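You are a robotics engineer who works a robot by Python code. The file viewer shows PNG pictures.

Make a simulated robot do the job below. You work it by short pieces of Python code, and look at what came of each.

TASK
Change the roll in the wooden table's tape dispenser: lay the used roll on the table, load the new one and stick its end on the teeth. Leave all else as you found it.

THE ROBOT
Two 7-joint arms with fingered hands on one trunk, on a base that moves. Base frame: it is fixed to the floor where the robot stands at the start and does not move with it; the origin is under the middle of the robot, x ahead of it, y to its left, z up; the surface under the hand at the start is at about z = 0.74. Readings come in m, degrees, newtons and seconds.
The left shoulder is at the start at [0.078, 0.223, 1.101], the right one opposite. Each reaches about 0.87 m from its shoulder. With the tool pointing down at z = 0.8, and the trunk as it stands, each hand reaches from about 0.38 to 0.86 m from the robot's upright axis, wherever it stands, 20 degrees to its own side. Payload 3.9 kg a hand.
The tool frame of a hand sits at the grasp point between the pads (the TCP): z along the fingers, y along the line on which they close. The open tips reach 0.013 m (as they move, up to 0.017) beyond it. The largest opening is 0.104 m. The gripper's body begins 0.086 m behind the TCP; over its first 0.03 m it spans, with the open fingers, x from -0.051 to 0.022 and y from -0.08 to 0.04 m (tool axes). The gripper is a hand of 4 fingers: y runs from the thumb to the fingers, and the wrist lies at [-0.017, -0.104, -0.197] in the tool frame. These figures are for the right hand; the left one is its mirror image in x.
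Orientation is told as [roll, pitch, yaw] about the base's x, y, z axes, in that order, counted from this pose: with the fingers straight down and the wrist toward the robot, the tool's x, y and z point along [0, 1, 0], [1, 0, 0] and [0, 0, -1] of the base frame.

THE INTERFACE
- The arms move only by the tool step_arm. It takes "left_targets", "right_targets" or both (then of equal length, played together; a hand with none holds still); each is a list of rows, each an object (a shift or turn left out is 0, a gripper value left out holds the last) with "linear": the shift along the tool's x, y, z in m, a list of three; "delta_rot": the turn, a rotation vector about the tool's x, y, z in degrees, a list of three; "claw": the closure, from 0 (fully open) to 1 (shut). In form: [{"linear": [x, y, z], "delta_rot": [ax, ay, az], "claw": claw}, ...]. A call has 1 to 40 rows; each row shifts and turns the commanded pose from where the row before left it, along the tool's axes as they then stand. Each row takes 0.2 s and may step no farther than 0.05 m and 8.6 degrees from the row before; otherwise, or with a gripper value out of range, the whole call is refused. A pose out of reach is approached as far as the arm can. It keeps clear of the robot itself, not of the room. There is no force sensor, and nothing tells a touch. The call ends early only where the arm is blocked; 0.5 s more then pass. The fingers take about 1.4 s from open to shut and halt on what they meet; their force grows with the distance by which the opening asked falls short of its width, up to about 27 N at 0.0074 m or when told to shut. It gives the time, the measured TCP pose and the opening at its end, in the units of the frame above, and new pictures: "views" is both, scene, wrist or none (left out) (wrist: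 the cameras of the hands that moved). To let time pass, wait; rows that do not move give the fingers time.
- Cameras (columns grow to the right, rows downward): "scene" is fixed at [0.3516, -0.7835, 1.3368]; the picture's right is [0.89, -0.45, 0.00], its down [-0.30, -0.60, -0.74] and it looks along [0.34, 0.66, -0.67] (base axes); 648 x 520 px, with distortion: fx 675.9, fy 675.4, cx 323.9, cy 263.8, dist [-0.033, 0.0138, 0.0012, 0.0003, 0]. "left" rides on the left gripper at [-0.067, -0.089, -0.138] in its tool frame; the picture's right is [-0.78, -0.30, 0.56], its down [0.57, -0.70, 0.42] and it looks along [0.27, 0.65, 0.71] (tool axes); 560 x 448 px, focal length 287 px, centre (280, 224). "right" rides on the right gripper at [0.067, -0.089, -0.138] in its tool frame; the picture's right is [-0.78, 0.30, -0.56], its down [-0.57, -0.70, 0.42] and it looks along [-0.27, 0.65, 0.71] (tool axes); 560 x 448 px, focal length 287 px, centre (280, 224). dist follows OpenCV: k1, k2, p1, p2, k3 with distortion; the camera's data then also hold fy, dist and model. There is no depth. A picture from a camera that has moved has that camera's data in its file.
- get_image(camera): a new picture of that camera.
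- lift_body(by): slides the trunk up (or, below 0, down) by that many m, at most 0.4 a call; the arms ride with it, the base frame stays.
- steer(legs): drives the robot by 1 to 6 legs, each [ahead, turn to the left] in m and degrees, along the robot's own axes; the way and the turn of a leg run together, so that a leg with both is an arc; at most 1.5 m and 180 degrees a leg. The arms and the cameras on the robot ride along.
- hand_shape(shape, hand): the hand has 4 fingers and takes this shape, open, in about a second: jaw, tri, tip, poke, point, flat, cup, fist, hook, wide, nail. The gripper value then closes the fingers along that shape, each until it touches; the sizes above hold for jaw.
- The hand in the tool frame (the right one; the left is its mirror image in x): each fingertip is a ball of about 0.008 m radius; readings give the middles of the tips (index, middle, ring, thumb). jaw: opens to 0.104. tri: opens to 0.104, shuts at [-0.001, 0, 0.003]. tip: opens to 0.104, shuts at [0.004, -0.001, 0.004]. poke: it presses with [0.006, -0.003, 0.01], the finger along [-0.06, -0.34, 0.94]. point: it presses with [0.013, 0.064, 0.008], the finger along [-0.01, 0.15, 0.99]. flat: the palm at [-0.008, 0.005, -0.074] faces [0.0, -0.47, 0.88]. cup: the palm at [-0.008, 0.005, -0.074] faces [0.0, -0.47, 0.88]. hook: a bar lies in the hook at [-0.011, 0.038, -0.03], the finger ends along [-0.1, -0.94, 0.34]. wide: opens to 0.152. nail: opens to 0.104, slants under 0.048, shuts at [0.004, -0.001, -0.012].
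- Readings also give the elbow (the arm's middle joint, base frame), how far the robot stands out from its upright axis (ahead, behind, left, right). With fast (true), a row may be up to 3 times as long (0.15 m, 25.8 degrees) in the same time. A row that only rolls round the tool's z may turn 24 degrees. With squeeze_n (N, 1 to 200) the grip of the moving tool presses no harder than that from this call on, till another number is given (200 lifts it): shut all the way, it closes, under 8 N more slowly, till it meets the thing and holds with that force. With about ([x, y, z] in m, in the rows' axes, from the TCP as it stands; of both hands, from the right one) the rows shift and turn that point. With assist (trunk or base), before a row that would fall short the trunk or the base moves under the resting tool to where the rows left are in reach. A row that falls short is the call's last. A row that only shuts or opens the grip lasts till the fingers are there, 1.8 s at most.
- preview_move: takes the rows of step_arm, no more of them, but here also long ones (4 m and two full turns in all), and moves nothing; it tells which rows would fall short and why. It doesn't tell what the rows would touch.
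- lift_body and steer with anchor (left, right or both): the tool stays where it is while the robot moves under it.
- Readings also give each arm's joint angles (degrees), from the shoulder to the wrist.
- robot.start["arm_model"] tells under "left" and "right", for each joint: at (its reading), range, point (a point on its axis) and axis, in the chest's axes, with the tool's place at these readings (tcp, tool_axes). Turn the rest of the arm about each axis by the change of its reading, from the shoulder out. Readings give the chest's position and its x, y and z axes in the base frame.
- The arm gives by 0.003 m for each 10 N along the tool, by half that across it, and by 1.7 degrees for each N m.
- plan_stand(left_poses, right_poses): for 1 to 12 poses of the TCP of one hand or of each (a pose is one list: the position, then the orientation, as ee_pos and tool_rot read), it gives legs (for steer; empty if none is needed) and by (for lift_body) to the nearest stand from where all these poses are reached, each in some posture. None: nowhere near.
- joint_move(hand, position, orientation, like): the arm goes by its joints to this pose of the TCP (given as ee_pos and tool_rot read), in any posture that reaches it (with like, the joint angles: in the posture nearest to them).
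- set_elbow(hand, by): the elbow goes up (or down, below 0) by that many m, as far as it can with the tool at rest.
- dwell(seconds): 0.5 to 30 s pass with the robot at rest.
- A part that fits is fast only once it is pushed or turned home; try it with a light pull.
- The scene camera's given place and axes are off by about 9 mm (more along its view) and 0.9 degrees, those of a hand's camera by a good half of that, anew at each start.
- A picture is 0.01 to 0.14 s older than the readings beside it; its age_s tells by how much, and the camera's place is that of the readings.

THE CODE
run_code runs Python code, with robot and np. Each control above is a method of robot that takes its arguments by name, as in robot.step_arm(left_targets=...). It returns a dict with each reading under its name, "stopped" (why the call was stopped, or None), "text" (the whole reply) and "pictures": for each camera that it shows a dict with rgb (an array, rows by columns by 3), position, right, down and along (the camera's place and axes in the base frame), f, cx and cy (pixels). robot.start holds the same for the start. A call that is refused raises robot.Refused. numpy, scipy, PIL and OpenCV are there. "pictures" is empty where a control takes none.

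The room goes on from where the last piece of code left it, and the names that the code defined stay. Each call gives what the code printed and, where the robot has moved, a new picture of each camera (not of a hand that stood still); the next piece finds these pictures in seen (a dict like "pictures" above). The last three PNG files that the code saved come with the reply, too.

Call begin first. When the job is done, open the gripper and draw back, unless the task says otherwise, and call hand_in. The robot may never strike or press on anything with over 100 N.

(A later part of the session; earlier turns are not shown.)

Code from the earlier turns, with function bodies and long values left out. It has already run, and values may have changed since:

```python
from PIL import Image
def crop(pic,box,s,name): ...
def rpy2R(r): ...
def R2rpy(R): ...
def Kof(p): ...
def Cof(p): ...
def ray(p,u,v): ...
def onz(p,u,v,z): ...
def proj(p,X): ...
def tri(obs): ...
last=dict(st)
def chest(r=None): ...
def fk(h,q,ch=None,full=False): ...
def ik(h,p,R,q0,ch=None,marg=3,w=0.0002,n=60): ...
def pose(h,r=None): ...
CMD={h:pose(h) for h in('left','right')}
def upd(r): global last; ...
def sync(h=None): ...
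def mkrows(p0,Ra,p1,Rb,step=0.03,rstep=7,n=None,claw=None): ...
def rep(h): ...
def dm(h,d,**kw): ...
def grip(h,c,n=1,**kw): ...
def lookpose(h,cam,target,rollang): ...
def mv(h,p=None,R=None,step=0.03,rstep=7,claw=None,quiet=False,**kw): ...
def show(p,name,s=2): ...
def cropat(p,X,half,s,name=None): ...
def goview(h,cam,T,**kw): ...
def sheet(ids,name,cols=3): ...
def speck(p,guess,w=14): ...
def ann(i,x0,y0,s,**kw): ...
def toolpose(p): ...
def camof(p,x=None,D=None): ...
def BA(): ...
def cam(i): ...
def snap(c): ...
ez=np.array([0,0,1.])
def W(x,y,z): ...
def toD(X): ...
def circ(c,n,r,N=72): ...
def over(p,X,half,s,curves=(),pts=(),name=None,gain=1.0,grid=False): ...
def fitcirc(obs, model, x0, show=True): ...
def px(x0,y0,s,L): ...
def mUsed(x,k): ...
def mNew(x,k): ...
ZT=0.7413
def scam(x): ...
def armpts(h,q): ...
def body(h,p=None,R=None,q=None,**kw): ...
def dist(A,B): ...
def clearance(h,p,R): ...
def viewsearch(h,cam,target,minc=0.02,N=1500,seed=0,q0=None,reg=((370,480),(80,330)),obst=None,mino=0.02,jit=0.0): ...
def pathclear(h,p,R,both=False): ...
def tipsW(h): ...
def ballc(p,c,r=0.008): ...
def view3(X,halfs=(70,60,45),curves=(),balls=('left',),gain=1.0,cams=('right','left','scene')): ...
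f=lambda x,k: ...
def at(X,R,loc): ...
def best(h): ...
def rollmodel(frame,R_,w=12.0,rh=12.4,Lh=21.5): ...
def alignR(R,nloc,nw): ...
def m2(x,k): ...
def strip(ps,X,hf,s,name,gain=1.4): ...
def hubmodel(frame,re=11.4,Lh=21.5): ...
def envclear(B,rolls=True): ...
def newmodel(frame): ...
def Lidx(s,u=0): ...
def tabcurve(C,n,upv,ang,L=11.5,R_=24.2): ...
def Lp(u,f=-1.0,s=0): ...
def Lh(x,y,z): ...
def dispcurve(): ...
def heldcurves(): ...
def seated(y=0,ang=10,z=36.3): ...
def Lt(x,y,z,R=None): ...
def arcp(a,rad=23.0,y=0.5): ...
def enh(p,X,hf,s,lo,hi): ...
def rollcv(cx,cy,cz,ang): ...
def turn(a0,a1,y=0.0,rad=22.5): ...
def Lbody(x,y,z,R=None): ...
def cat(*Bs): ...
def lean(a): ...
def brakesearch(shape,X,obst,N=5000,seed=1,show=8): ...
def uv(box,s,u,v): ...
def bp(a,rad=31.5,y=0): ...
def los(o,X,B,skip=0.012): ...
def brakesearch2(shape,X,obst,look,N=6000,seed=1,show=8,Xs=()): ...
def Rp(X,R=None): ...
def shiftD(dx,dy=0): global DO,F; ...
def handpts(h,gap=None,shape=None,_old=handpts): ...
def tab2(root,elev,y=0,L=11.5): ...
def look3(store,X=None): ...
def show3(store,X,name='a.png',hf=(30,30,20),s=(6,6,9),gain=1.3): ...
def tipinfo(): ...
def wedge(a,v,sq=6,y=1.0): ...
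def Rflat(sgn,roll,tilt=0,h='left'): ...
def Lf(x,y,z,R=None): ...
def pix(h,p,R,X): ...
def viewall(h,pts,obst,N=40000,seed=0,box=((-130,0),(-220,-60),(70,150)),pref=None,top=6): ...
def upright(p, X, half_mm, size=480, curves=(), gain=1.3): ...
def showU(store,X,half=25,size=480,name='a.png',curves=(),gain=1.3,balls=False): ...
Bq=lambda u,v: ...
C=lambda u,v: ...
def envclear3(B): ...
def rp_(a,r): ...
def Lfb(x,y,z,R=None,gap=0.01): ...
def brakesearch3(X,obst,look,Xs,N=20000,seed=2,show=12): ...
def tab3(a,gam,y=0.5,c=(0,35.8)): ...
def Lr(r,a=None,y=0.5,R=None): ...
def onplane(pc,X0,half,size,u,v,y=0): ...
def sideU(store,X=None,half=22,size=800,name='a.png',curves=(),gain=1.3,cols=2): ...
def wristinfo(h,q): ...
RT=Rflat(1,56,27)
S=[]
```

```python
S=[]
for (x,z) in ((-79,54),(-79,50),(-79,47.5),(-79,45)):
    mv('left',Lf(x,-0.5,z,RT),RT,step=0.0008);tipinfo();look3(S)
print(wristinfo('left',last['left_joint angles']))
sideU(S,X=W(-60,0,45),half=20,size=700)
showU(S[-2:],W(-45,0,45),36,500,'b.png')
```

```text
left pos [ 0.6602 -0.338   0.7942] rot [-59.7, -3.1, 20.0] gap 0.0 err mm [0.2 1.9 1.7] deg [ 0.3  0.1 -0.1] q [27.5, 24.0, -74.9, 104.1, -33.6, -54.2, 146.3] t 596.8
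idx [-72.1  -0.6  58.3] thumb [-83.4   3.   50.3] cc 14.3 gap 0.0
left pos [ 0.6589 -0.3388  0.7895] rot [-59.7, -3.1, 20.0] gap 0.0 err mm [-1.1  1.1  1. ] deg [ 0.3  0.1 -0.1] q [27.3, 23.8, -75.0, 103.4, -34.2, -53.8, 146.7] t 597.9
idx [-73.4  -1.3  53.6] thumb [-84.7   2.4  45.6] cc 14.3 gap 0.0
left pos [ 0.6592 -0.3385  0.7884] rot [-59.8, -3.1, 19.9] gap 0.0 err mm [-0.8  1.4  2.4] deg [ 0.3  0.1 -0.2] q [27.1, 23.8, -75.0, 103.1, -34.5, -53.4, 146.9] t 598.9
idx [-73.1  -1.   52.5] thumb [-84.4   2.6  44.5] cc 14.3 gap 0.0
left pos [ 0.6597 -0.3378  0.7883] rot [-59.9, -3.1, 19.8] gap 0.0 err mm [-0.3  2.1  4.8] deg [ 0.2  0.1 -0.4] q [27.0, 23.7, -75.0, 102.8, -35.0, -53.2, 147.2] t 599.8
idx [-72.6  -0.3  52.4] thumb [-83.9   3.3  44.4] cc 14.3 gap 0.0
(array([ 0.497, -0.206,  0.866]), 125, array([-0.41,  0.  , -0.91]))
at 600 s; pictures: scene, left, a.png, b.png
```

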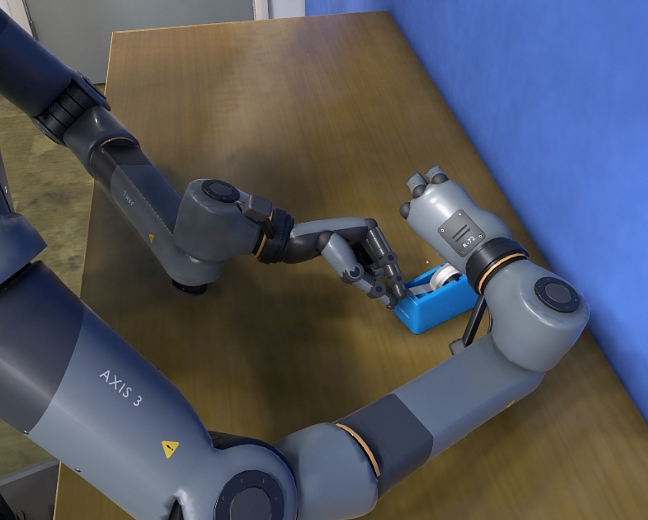

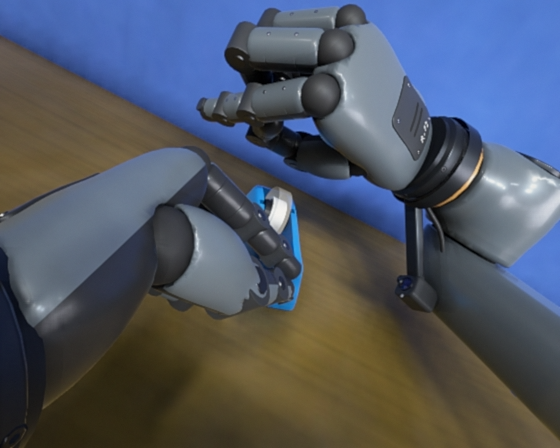

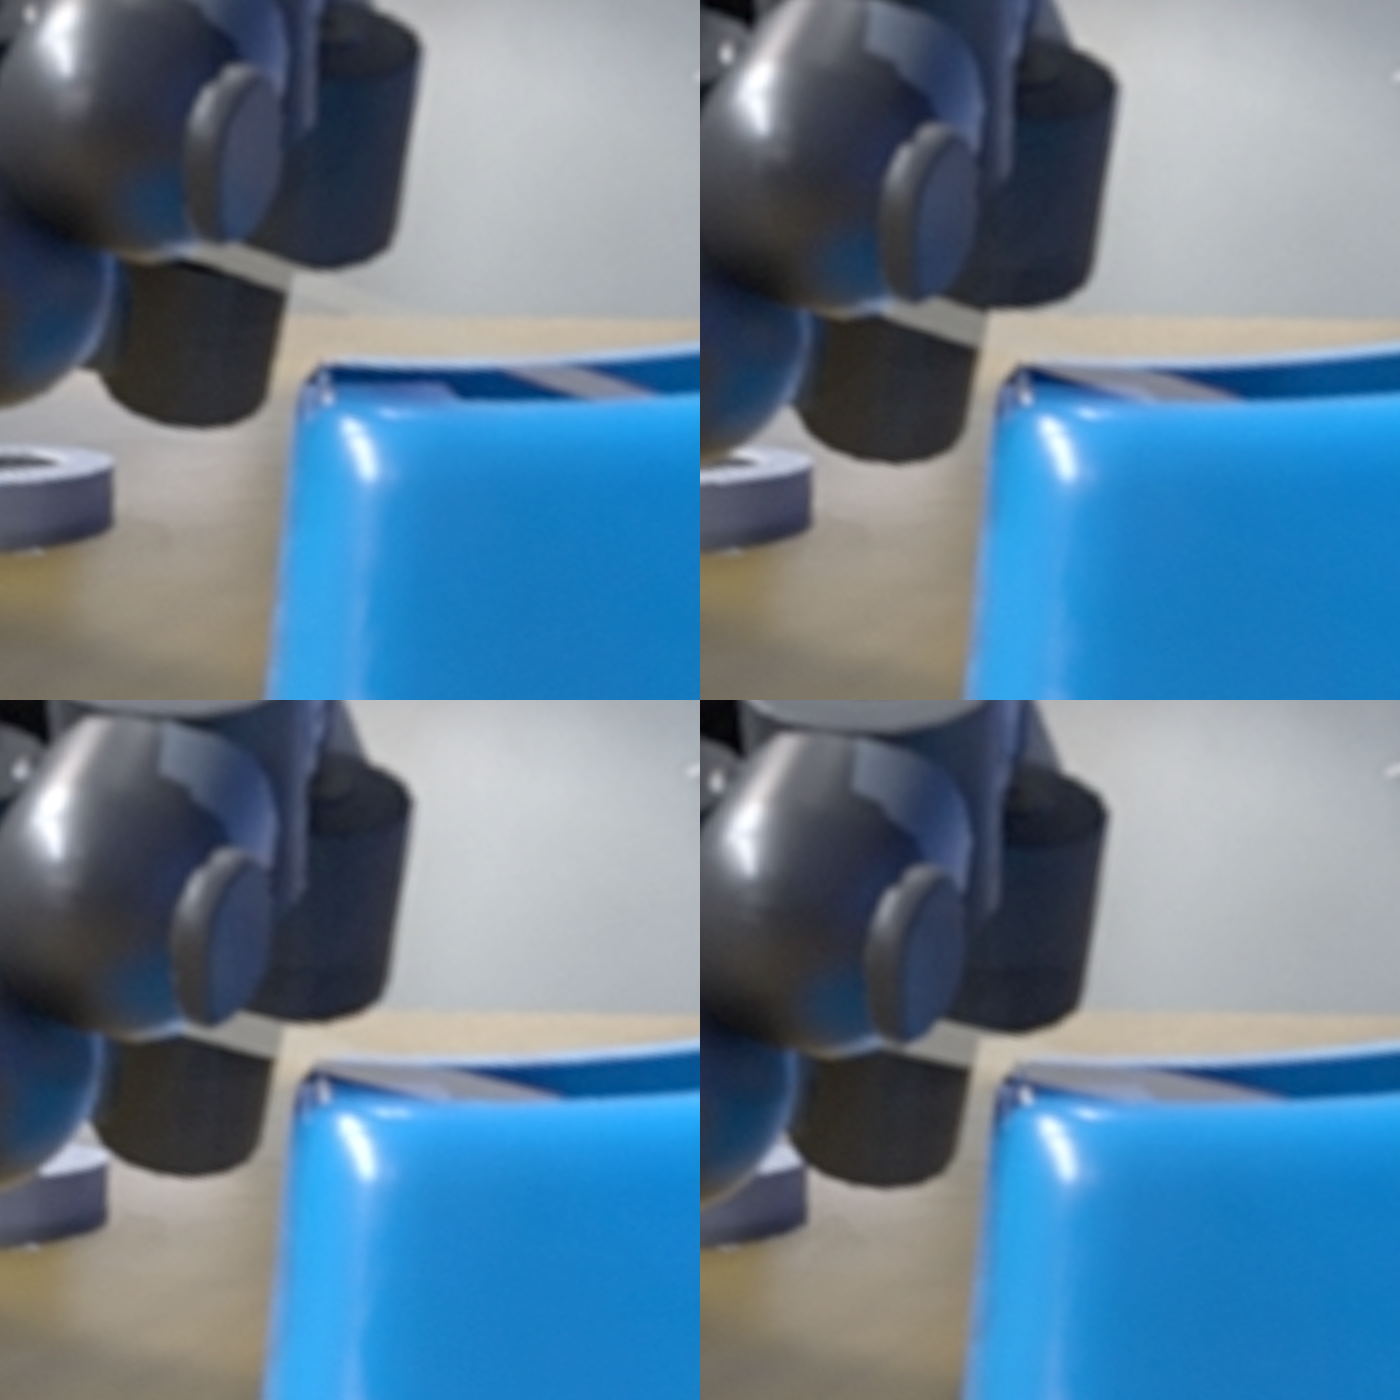

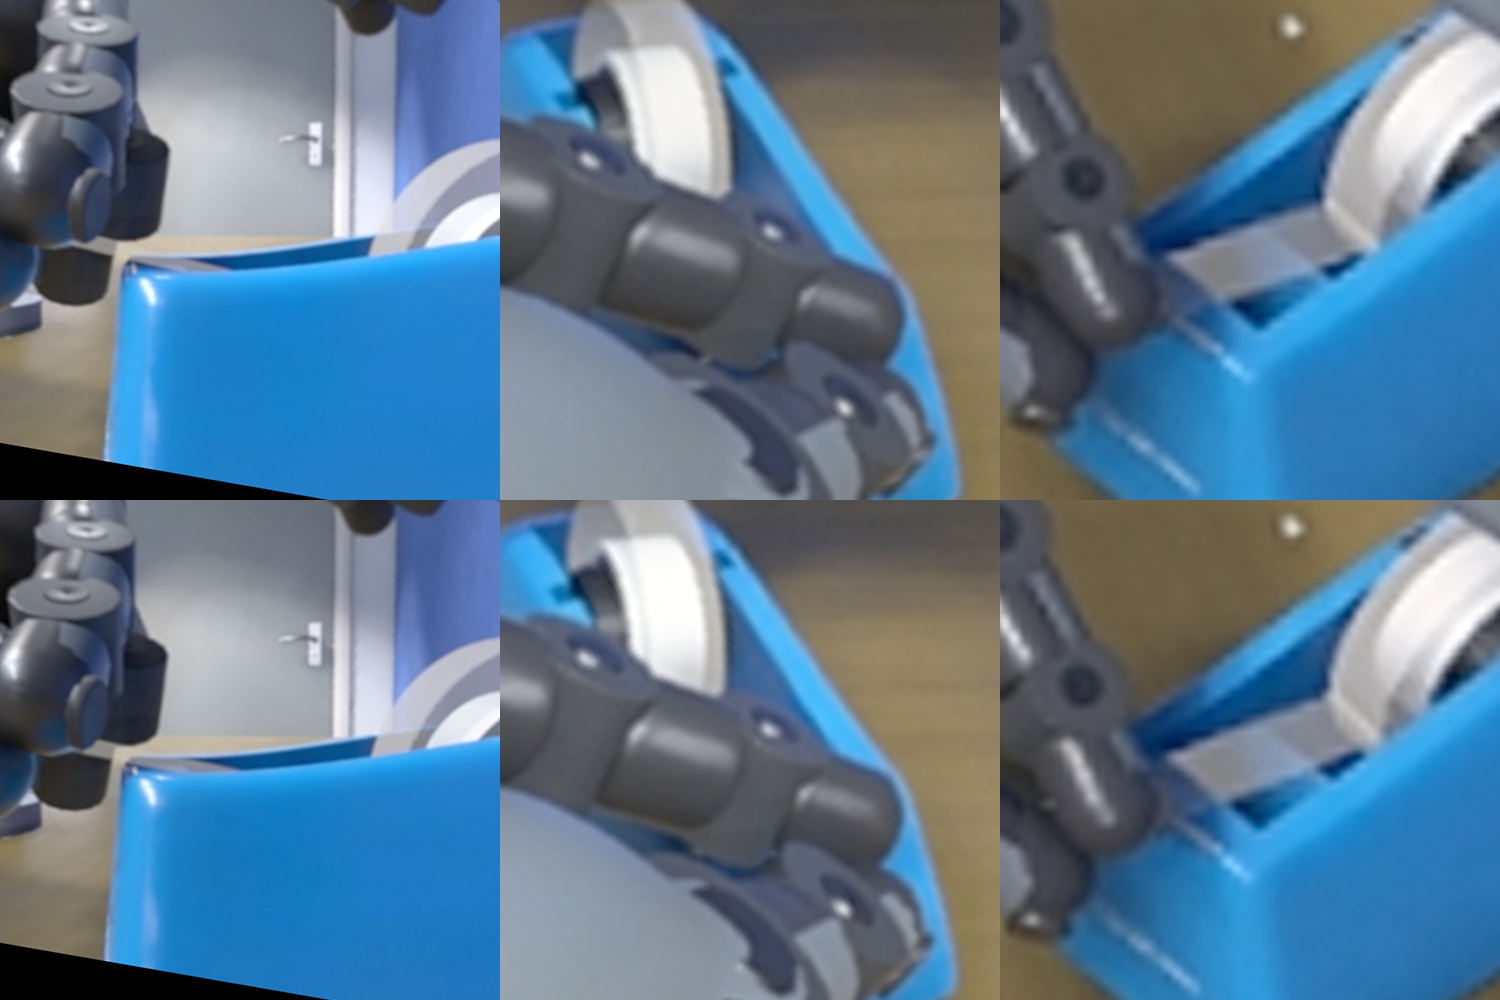

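```python
qa=np.array(last['left_joint angles']);p,R=CMD['left'];qc,e=ik('left',p,R,qa);pm,Rm=pose('left');qm,e=ik('left',pm,Rm,qa)
print('cmd-meas',(qc-qm).round(2));print(last['left_elbow'],last['chest position'],last['chest axes'],last['robot x, y, heading'],last['right_ee_pos'])
a,B,pts,axs=fk('left',qa,None,True);print(pts.round(3),axs.round(2))
sc=S[-1][2]
wc=wristinfo('left',qa)[0];el=np.array(last['left_elbow'])
cv=[np.array([wc+axs[5]*t for t in np.arange(0,0.15,0.01)]),np.array([[wc[0],wc[1],z] for z in np.arange(ZT,wc[2],0.01)]),np.array([[el[0],el[1],z] for z in np.arange(ZT,el[2],0.01)])]
Image.fromarray(np.hstack([upright(sc,wc-0.04*ez,130,700,cv,1.5),upright(sc,el-0.04*ez,200,700,cv,1.5)])).save('a.png')
mv('left',Lf(-79,-0.5,49,RT),RT,step=0.001);tipinfo()
print(last['left_elbow'],last['chest position'],last['chest axes'],last['robot x, y, heading'],last['right_ee_pos'])
```

```text
cmd-meas [-0.28 -0.69 -0.15 -1.26 -1.03  0.23  0.93]
[0.3975, 0.1226, 0.8631] [0.1792, -0.1781, 1.1024] [[1.0, -0.0031, 0.0003], [0.0031, 1.0, -0.0001], [-0.0003, 0.0001, 1.0]] [0.1796, -0.1792, -0.2] [0.7384, -0.269, 0.849]
[[ 0.25  -0.025  1.103]
 [ 0.259  0.044  1.105]
 [ 0.298  0.076  1.034]
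 [ 0.398  0.123  0.862]
 [ 0.432  0.021  0.828]
 [ 0.496 -0.207  0.866]
 [ 0.541 -0.231  0.846]] [[-0.   -0.96 -0.3 ]
 [ 0.89 -0.14  0.43]
 [-0.45 -0.37  0.81]
 [-0.85 -0.11 -0.52]
 [-0.17  0.98  0.08]
 [-0.41  0.   -0.91]
 [-0.82  0.44  0.37]]
left pos [ 0.6596 -0.3375  0.7887] rot [-59.7, -3.1, 19.8] gap 0.0 err mm [-0.4  2.4  1.2] deg [ 0.3  0.1 -0.3] q [27.0, 23.7, -74.9, 103.2, -34.5, -53.5, 146.7] t 600.8
idx [-72.6  -0.   52.8] thumb [-83.9   3.6  44.8] cc 14.3 gap 0.0
[0.3975, 0.1226, 0.8631] [0.1795, -0.1783, 1.1023] [[1.0, -0.0032, -0.0001], [0.0032, 1.0, 0.0001], [0.0001, -0.0001, 1.0]] [0.1796, -0.1792, -0.2] [0.7387, -0.2692, 0.8489]
at 601 s; pictures: scene, a.png
```

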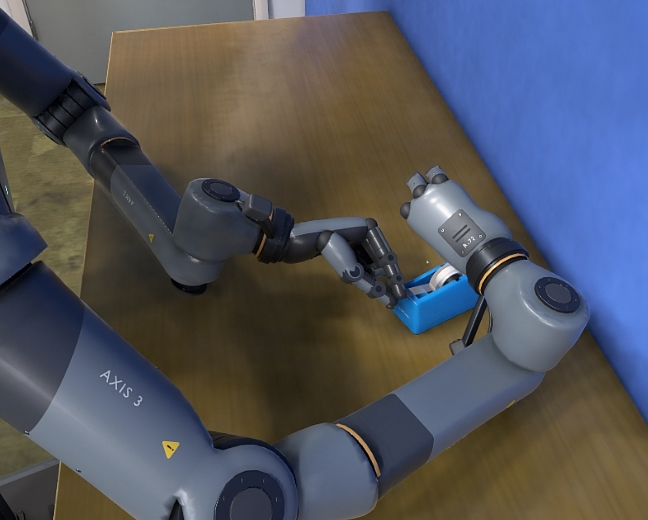

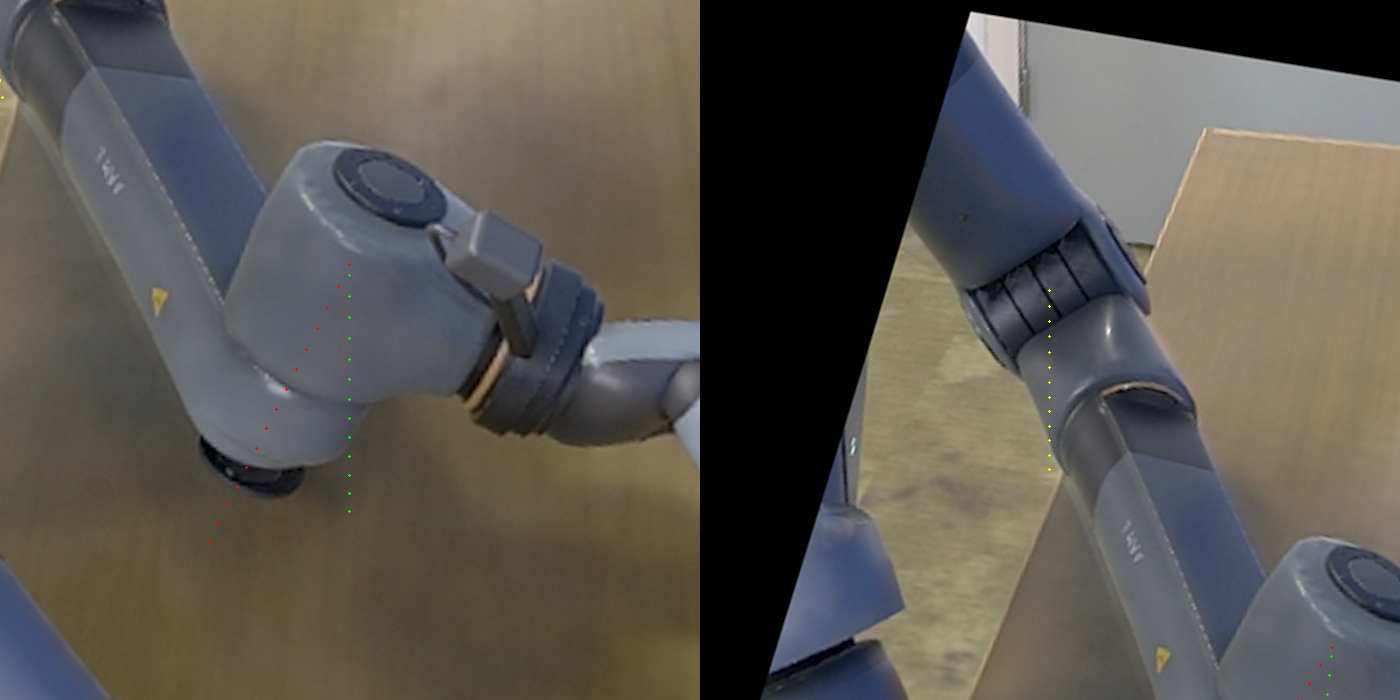

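```python
S=[]
mv('left',Lf(-79,-0.5,55,RT),RT,step=0.001);tipinfo();look3(S);print(last['left_elbow'])
r=upd(robot.set_elbow(hand='left',by=0.05));print(r['stopped'],last['left_elbow']);rep('left');tipinfo();look3(S)
a,B,pts,axs=fk('left',last['left_joint angles'],None,True);print(pts.round(3),axs[4:6].round(2))
sideU(S,X=W(-60,0,45),half=20,size=700)
```

```text
left pos [ 0.6601 -0.3389  0.7952] rot [-59.7, -3.1, 19.9] gap 0.0 err mm [0.1 1.  1.7] deg [ 0.3  0.1 -0.2] q [27.9, 24.0, -74.9, 104.1, -33.3, -54.3, 146.3] t 602.3
idx [-72.3  -1.5  59.3] thumb [-83.6   2.2  51.3] cc 14.3 gap 0.0
[0.4011, 0.1213, 0.8654]
None [0.4607, 0.1331, 0.9155]
left pos [ 0.6617 -0.339   0.7946] rot [-59.7, -2.9, 20.1] gap 0.0 err mm [1.7 0.9 1.1] deg [ 0.3  0.3 -0. ] q [42.8, 29.0, -87.4, 105.1, -28.9, -60.0, 161.0] t 603.2
idx [-70.6  -1.7  58.7] thumb [-82.    1.9  50.7] cc 14.3 gap 0.0
[[ 0.25  -0.025  1.102]
 [ 0.264  0.043  1.108]
 [ 0.322  0.078  1.053]
 [ 0.462  0.134  0.915]
 [ 0.482  0.032  0.869]
 [ 0.498 -0.207  0.874]
 [ 0.543 -0.231  0.853]] [[ 0.01  0.97  0.23]
 [-0.3   0.22 -0.93]]
at 603 s; pictures: scene, left, a.png
```

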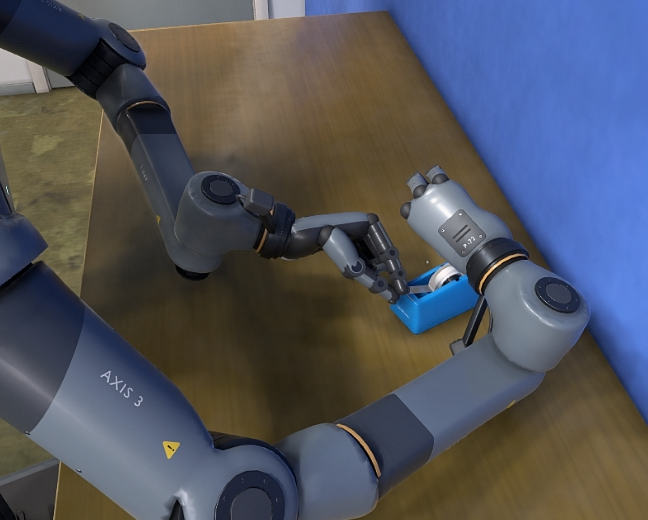

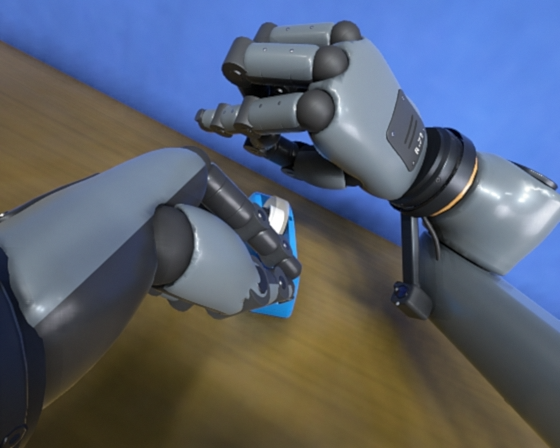

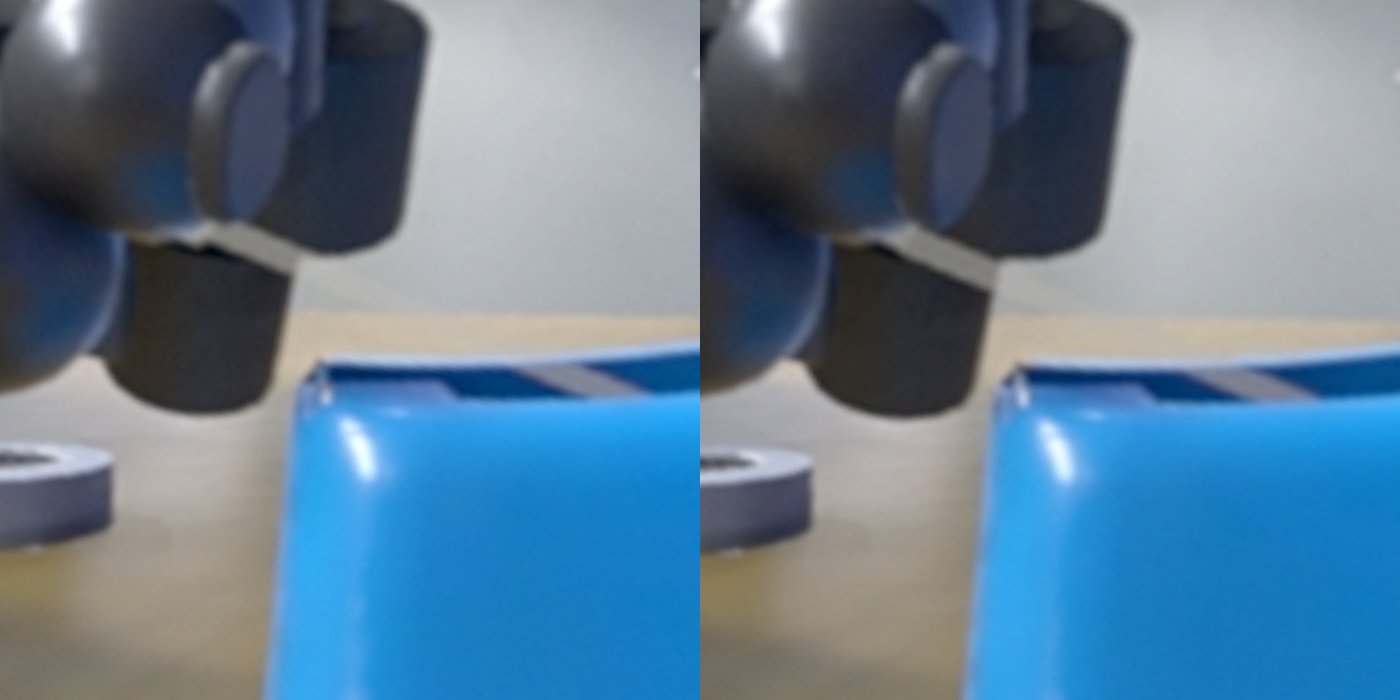

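```python
S=[]
for (x,z) in ((-80,50),(-80,47),(-80,44.5),(-80,42)):
    mv('left',Lf(x,-0.5,z,RT),RT,step=0.0008);tipinfo();look3(S);print(last['left_elbow'])
    if pose('left')[0][2]-CMD['left'][0][2]>0.0032: print('lags');break
sideU(S,X=W(-62,0,43),half=20,size=700)
showU(S[-2:],W(-45,0,45),36,500,'b.png')
```

```text
left pos [ 0.6592 -0.3392  0.7919] rot [-59.7, -3.1, 20.0] gap 0.0 err mm [0.2 0.7 3.4] deg [ 0.3  0.1 -0.1] q [32.6, 25.9, -79.3, 104.1, -32.5, -56.2, 151.7] t 604.9
idx [-73.2  -1.7  56. ] thumb [-84.5   1.9  48. ] cc 14.3 gap 0.0
[0.4203, 0.1289, 0.878]
lags
at 605 s; pictures: scene, left, a.png, b.png
```

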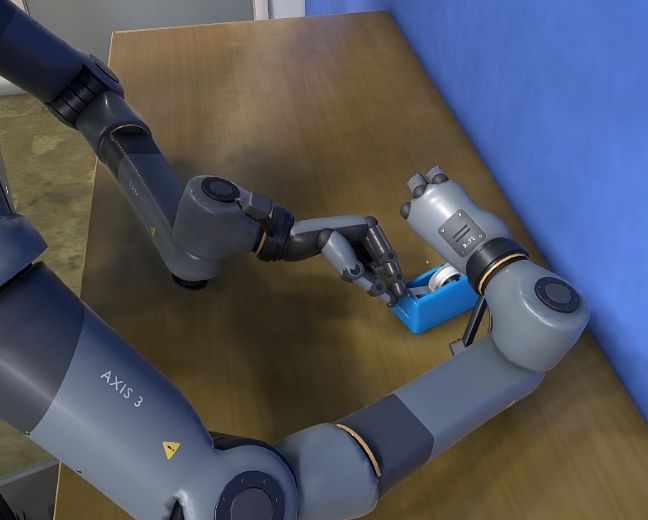

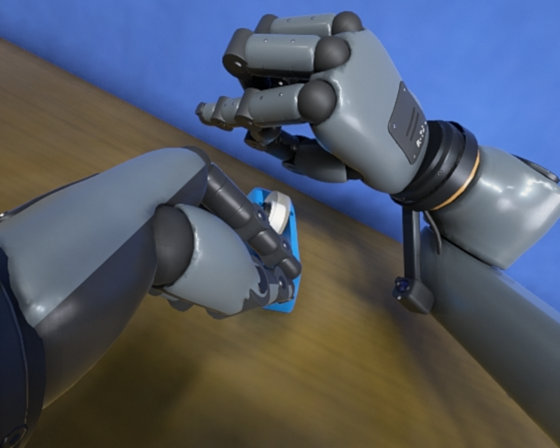

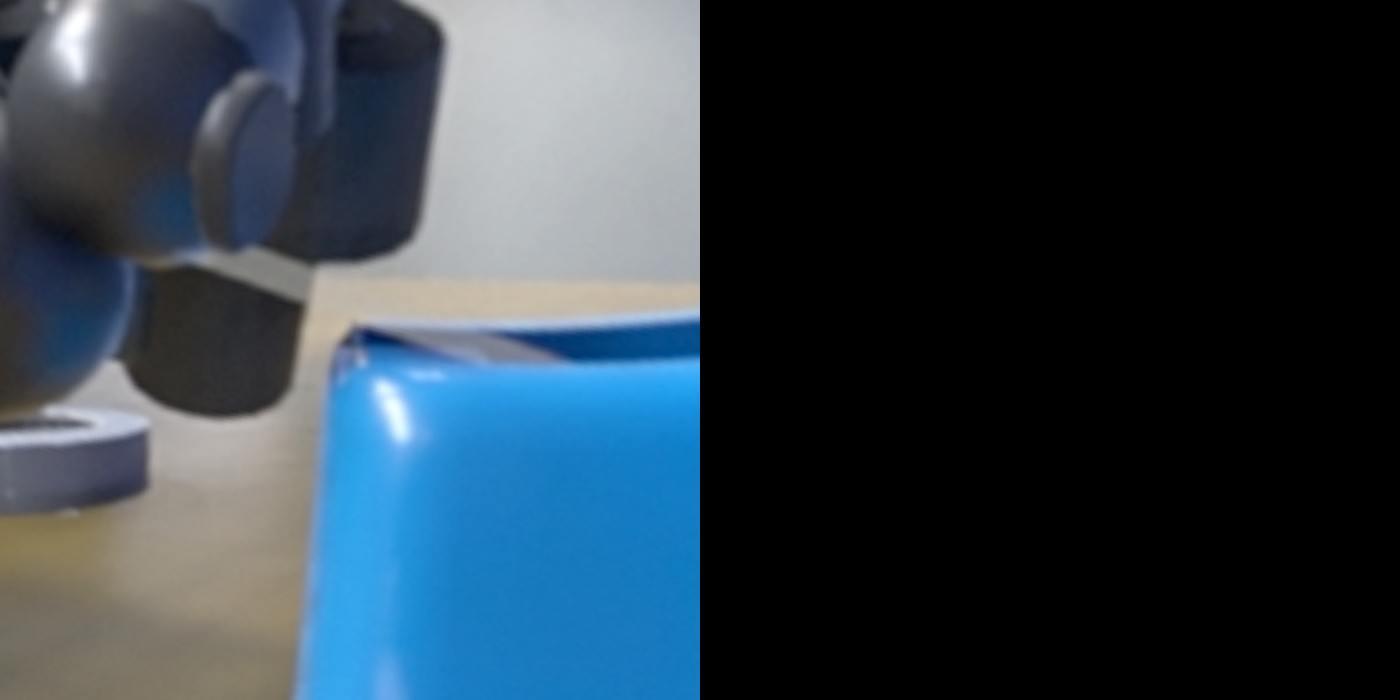

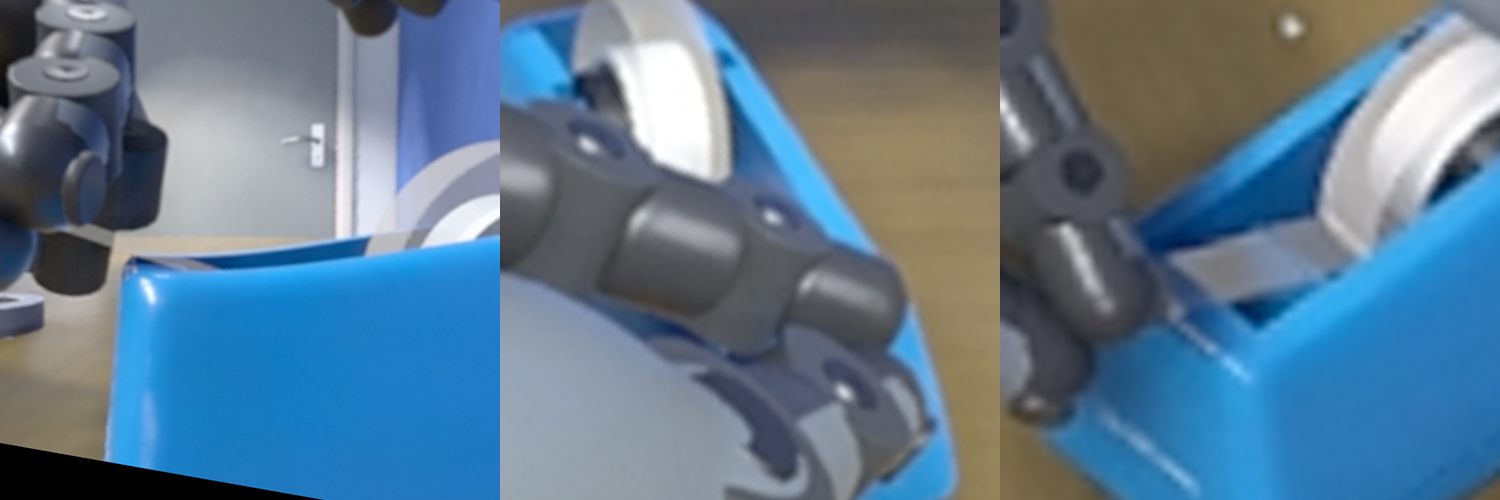

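```python
for nm,q in (('ev1',[27.1, 23.1, -76.1, 95.7, -54.5, -50.8, 157.4]),('ev2',[27.4, 23.7, -74.3, 102.0, -34.4, -52.3, 147.1]),('ev3',[27.0, 23.7, -75.0, 102.8, -35.0, -53.2, 147.2]),('free',[26.8, 23.8, -75.5, 98.5, -48.2, -50.9, 153.0])):
    a,B,pts,axs=fk('left',q,None,True)
    t=(pts[5]-pts[4])@axs[4];e=pts[4]+axs[4]*t
    print(nm,'elbow',round((pts[3][2]-ZT)*1e3),'fore start',round((pts[4][2]-ZT)*1e3),'fore end',round((e[2]-ZT)*1e3),'wrist',round((pts[5][2]-ZT)*1e3),'off',round(np.linalg.norm(e-pts[5])*1e3),axs[5].round(2))
print(last['right_elbow'],wristinfo('right',last['right_joint angles']))
```

```text
ev1 elbow 118 fore start 73 fore end 31 wrist 91 off 61 [-0.11  0.16 -0.98]
ev2 elbow 120 fore start 86 fore end 67 wrist 123 off 61 [-0.41 -0.   -0.91]
ev3 elbow 119 fore start 85 fore end 67 wrist 124 off 61 [-0.41  0.   -0.91]
free elbow 119 fore start 77 fore end 43 wrist 103 off 61 [-0.21  0.11 -0.97]
[0.3876, -0.5423, 0.8811] (array([ 0.726, -0.491,  0.864]), 122, array([ 0.2 , -0.1 ,  0.97]))
at 605 s; pictures: none, as the robot has not moved
```

```python
S=[]
for (x,z) in ((-80,46),(-80,42.5)):
    mv('left',Lf(x,-0.5,z,RT),RT,step=0.002);tipinfo();look3(S);print(last['left_elbow'])
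    if pose('left')[0][2]-CMD['left'][0][2]>0.0045: print('lags');break
sideU(S,X=W(-62,0,43),half=20,size=800)
showU(S[-2:],W(-45,0,45),36,500,'b.png')
```

```text
left pos [ 0.6592 -0.3393  0.7882] rot [-59.8, -3.1, 19.8] gap 0.0 err mm [0.2 0.6 3.7] deg [ 0.3  0.1 -0.3] q [30.9, 25.3, -78.2, 103.4, -33.5, -55.1, 150.8] t 605.6
idx [-73.2  -1.8  52.3] thumb [-84.5   1.9  44.3] cc 14.3 gap 0.0
[0.4131, 0.1289, 0.8723]
left pos [ 0.6593 -0.3395  0.7878] rot [-60.1, -3.4, 19.8] gap 0.0 err mm [0.3 0.4 6.8] deg [ 0.1 -0.3 -0.4] q [30.6, 25.1, -78.1, 102.9, -34.3, -54.7, 151.2] t 606.2
idx [-73.1  -2.   52. ] thumb [-84.4   1.6  43.9] cc 14.3 gap 0.0
[0.4155, 0.1277, 0.8732]
lags
at 606 s; pictures: scene, left, a.png, b.png
```

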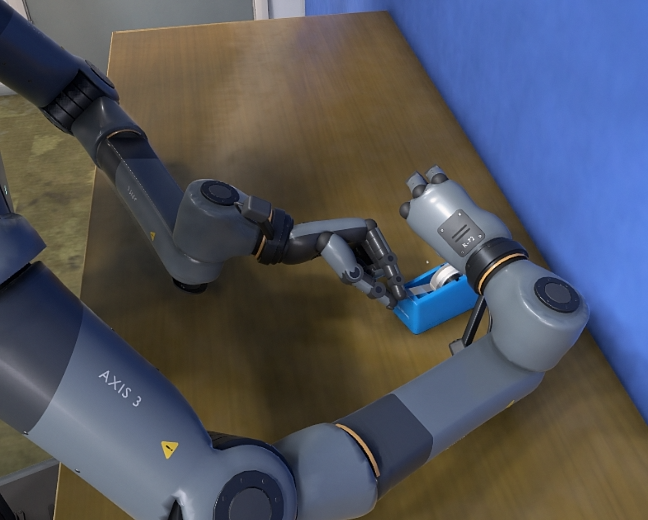

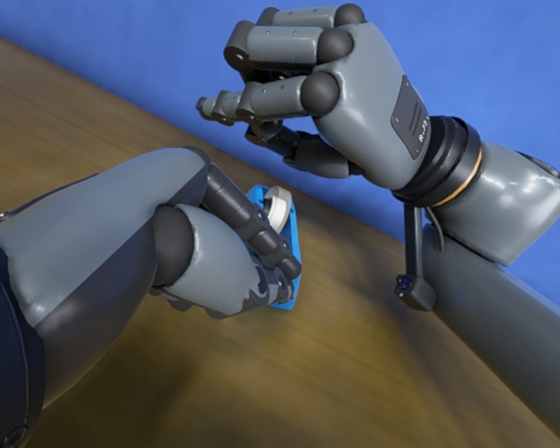

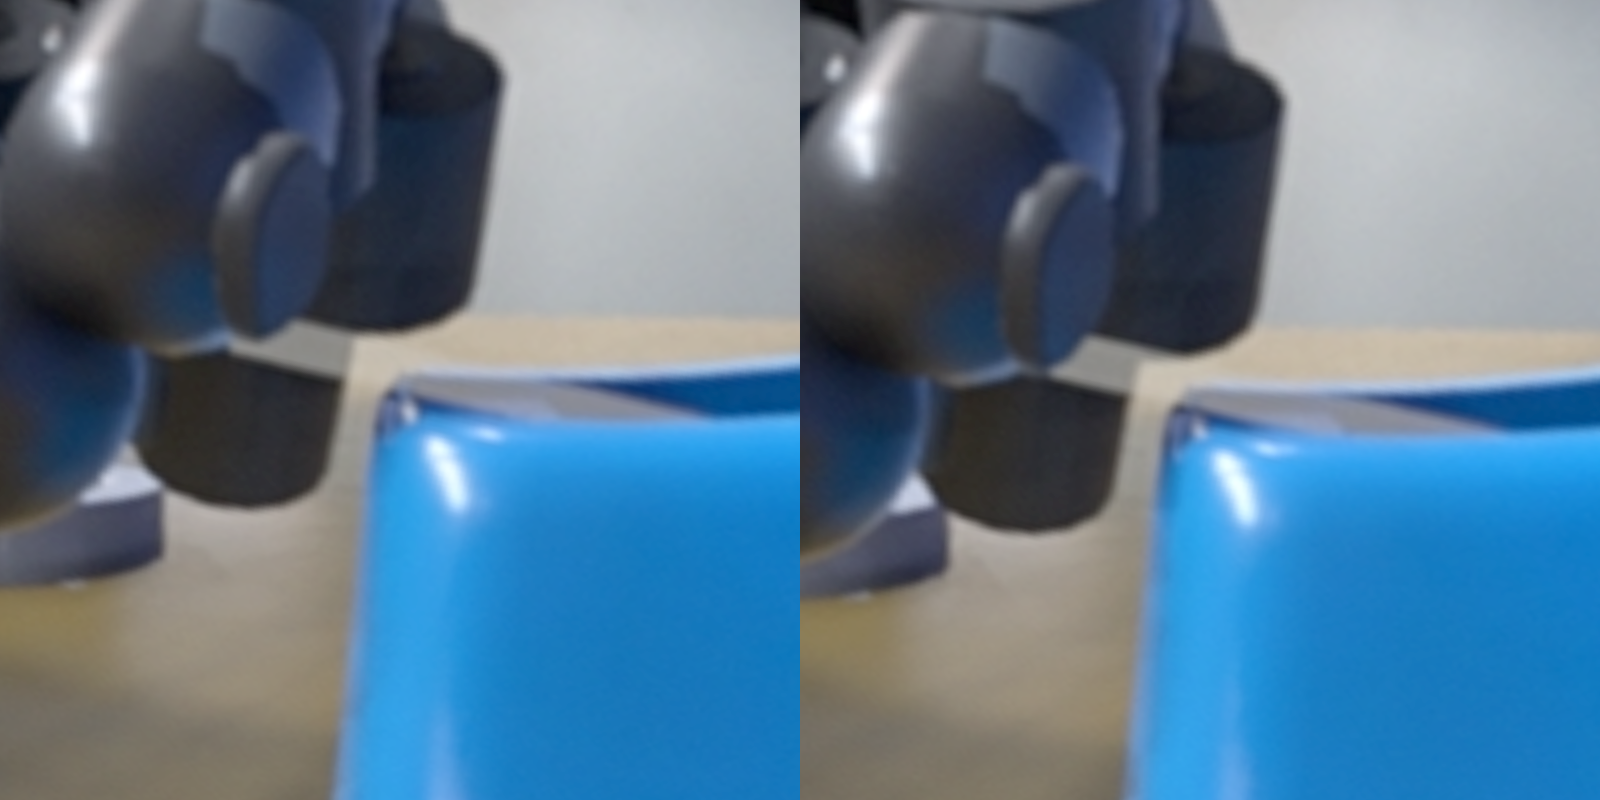

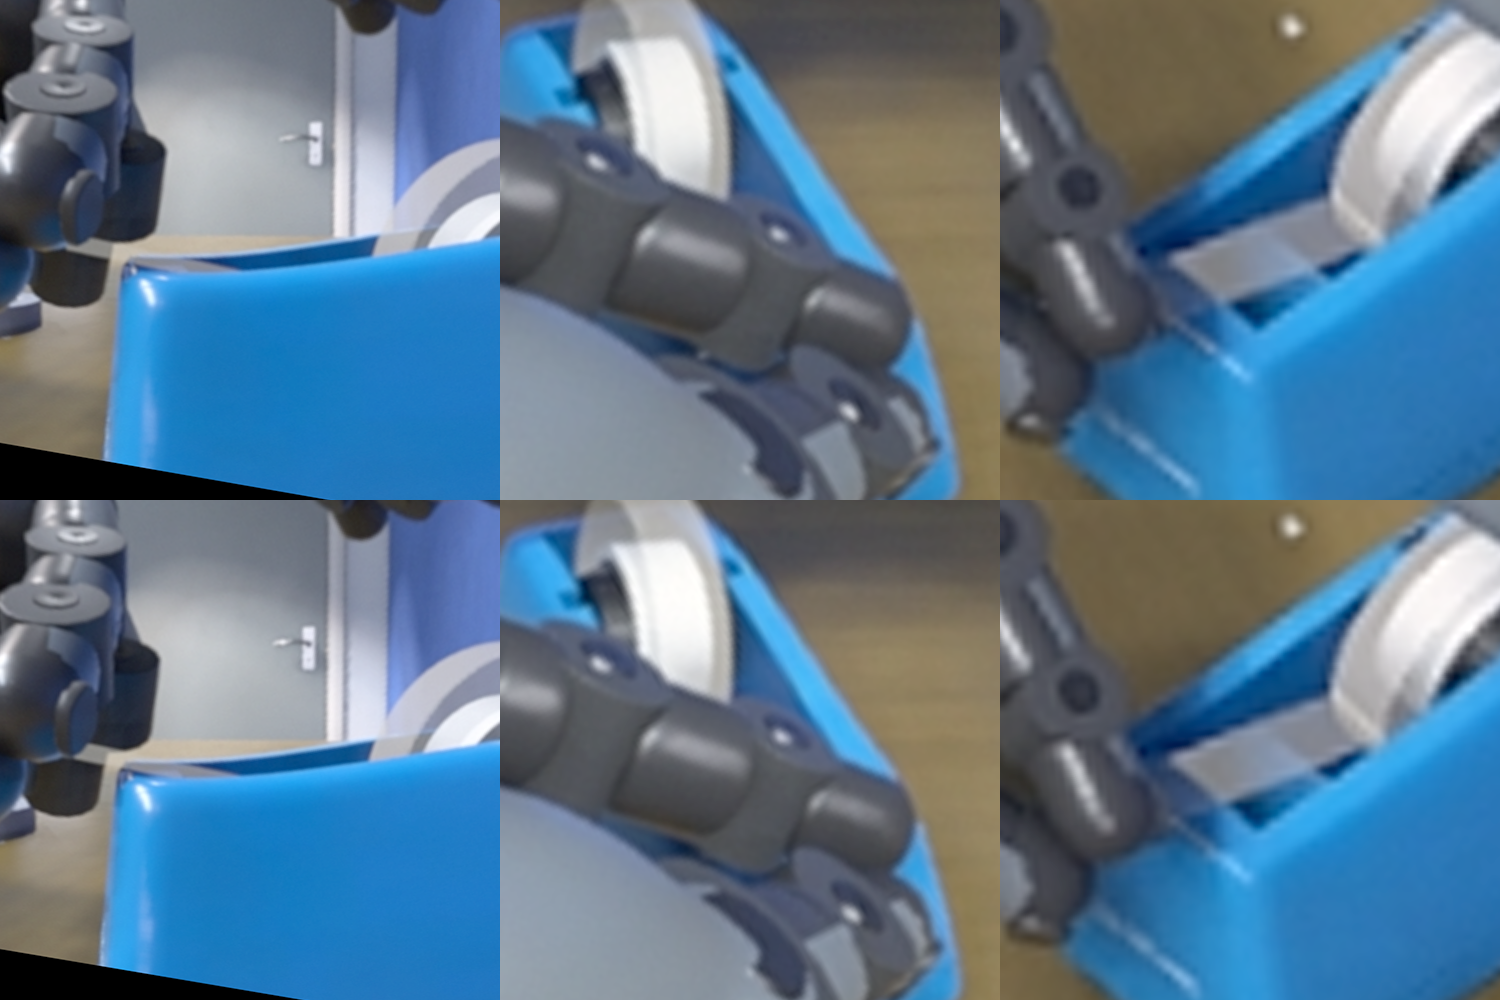

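```python
print(last['chest position'],last['chest axes'],last['right_ee_pos'])
blocked=dict(last)
mv('left',Lf(-80,-0.5,49,RT),RT,step=0.003);tipinfo()
print(last['chest position'],last['chest axes'],last['right_ee_pos'])
pc=S[-1][0]
Image.fromarray(np.hstack([upright(pc,W(-110,60,30),110,900,[],1.6),upright(S[-1][2],W(-130,60,40),130,900,[],1.6)])).save('a.png')
print(robot.preview_move(left_targets=mkrows(*CMD['left'],Lf(-80,-0.5,38,RT),RT,0.003,5))['text'][:1500])
```

```text
[0.1772, -0.1775, 1.101] [[1.0, -0.0032, 0.0007], [0.0032, 1.0, -0.0003], [-0.0007, 0.0003, 1.0]] [0.7386, -0.2686, 0.8485]
left pos [ 0.6592 -0.3392  0.7883] rot [-59.7, -3.2, 19.9] gap 0.0 err mm [0.2 0.7 0.8] deg [ 0.4  0.  -0.2] q [30.7, 25.2, -78.0, 103.5, -33.4, -55.2, 150.3] t 607.0
idx [-73.2  -1.7  52.4] thumb [-84.5   2.   44.4] cc 14.3 gap 0.0
[0.1802, -0.1776, 1.1005] [[1.0, -0.0032, -0.0001], [0.0032, 1.0, 0.0001], [0.0001, -0.0001, 1.0]] [0.7381, -0.2694, 0.85]
every row is in reach
left fingertips at the last pose, as now bent (base frame): [[0.665, -0.344, 0.782], [0.637, -0.29, 0.796], [0.63, -0.275, 0.783], [0.654, -0.342, 0.773]]
at 607 s; pictures: scene, a.png
```

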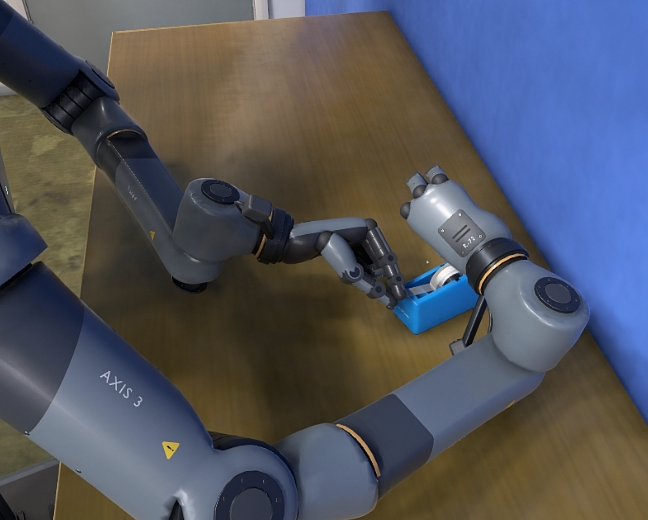

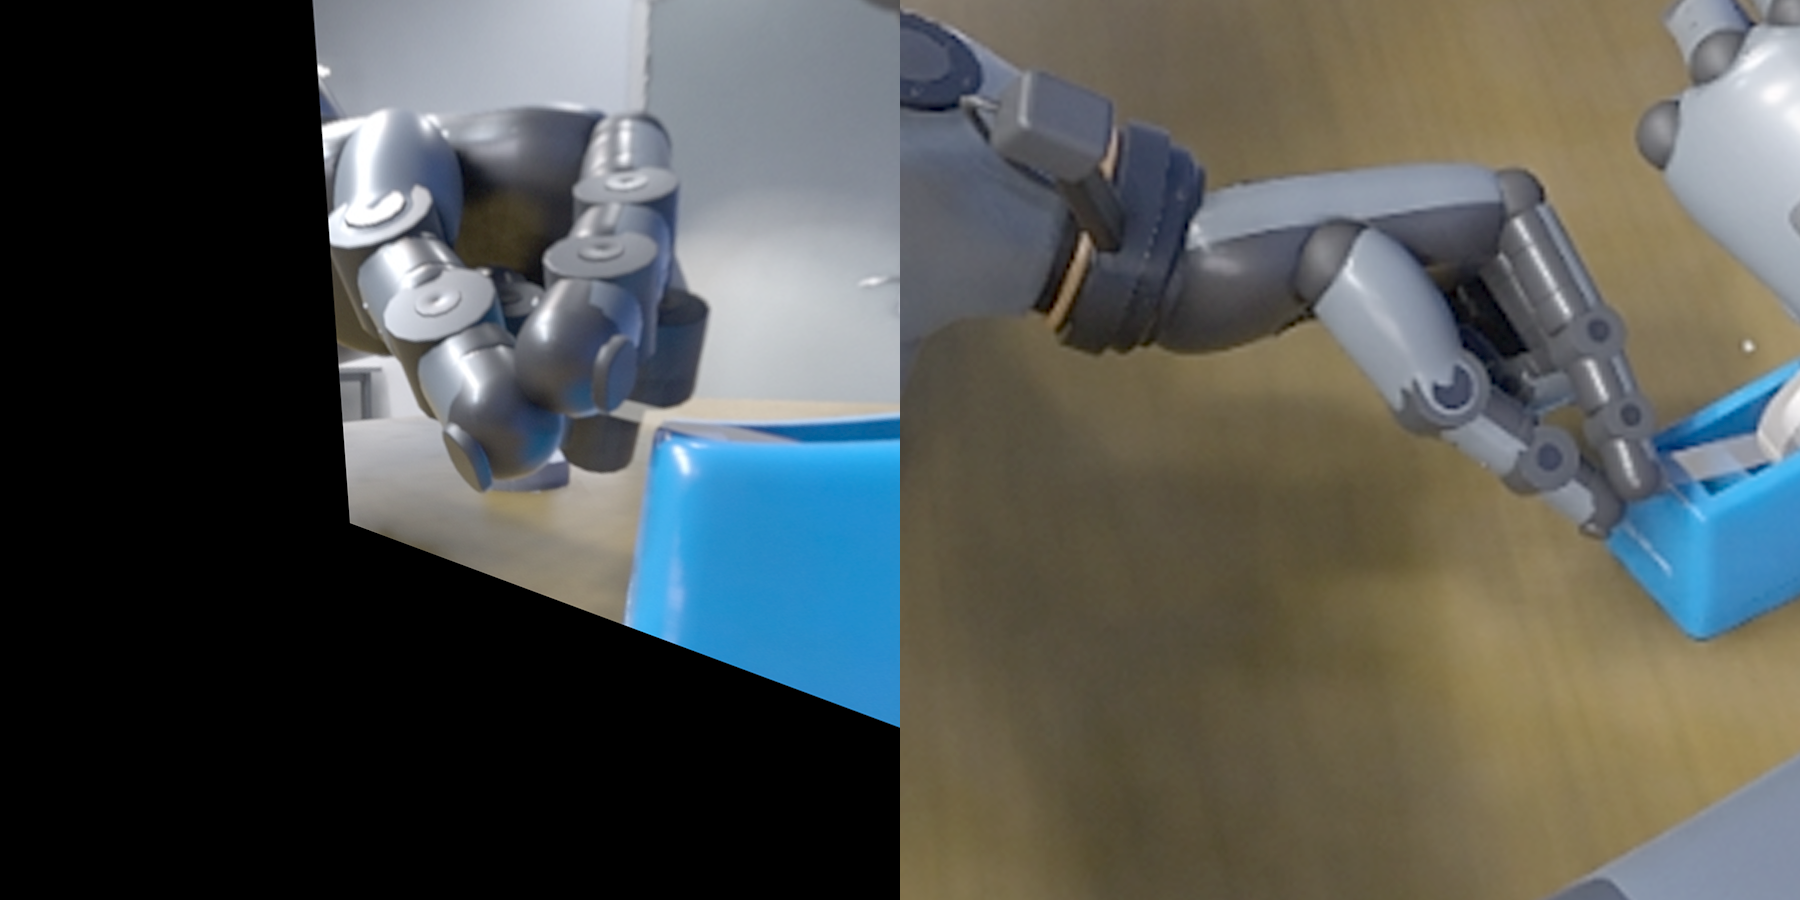

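```python
S2=[S[0],S[1]];look3(S2)
ims=[upright(r[0],W(-60,0,44),16,640,[],1.1) for r in S2]
ims2=[upright(r[2],W(-48,0,42),28,640,[],1.2) for r in S2]
Image.fromarray(np.vstack([np.hstack(ims),np.hstack(ims2)])).save('a.png')
```

```text
at 607 s; pictures: a.png
```

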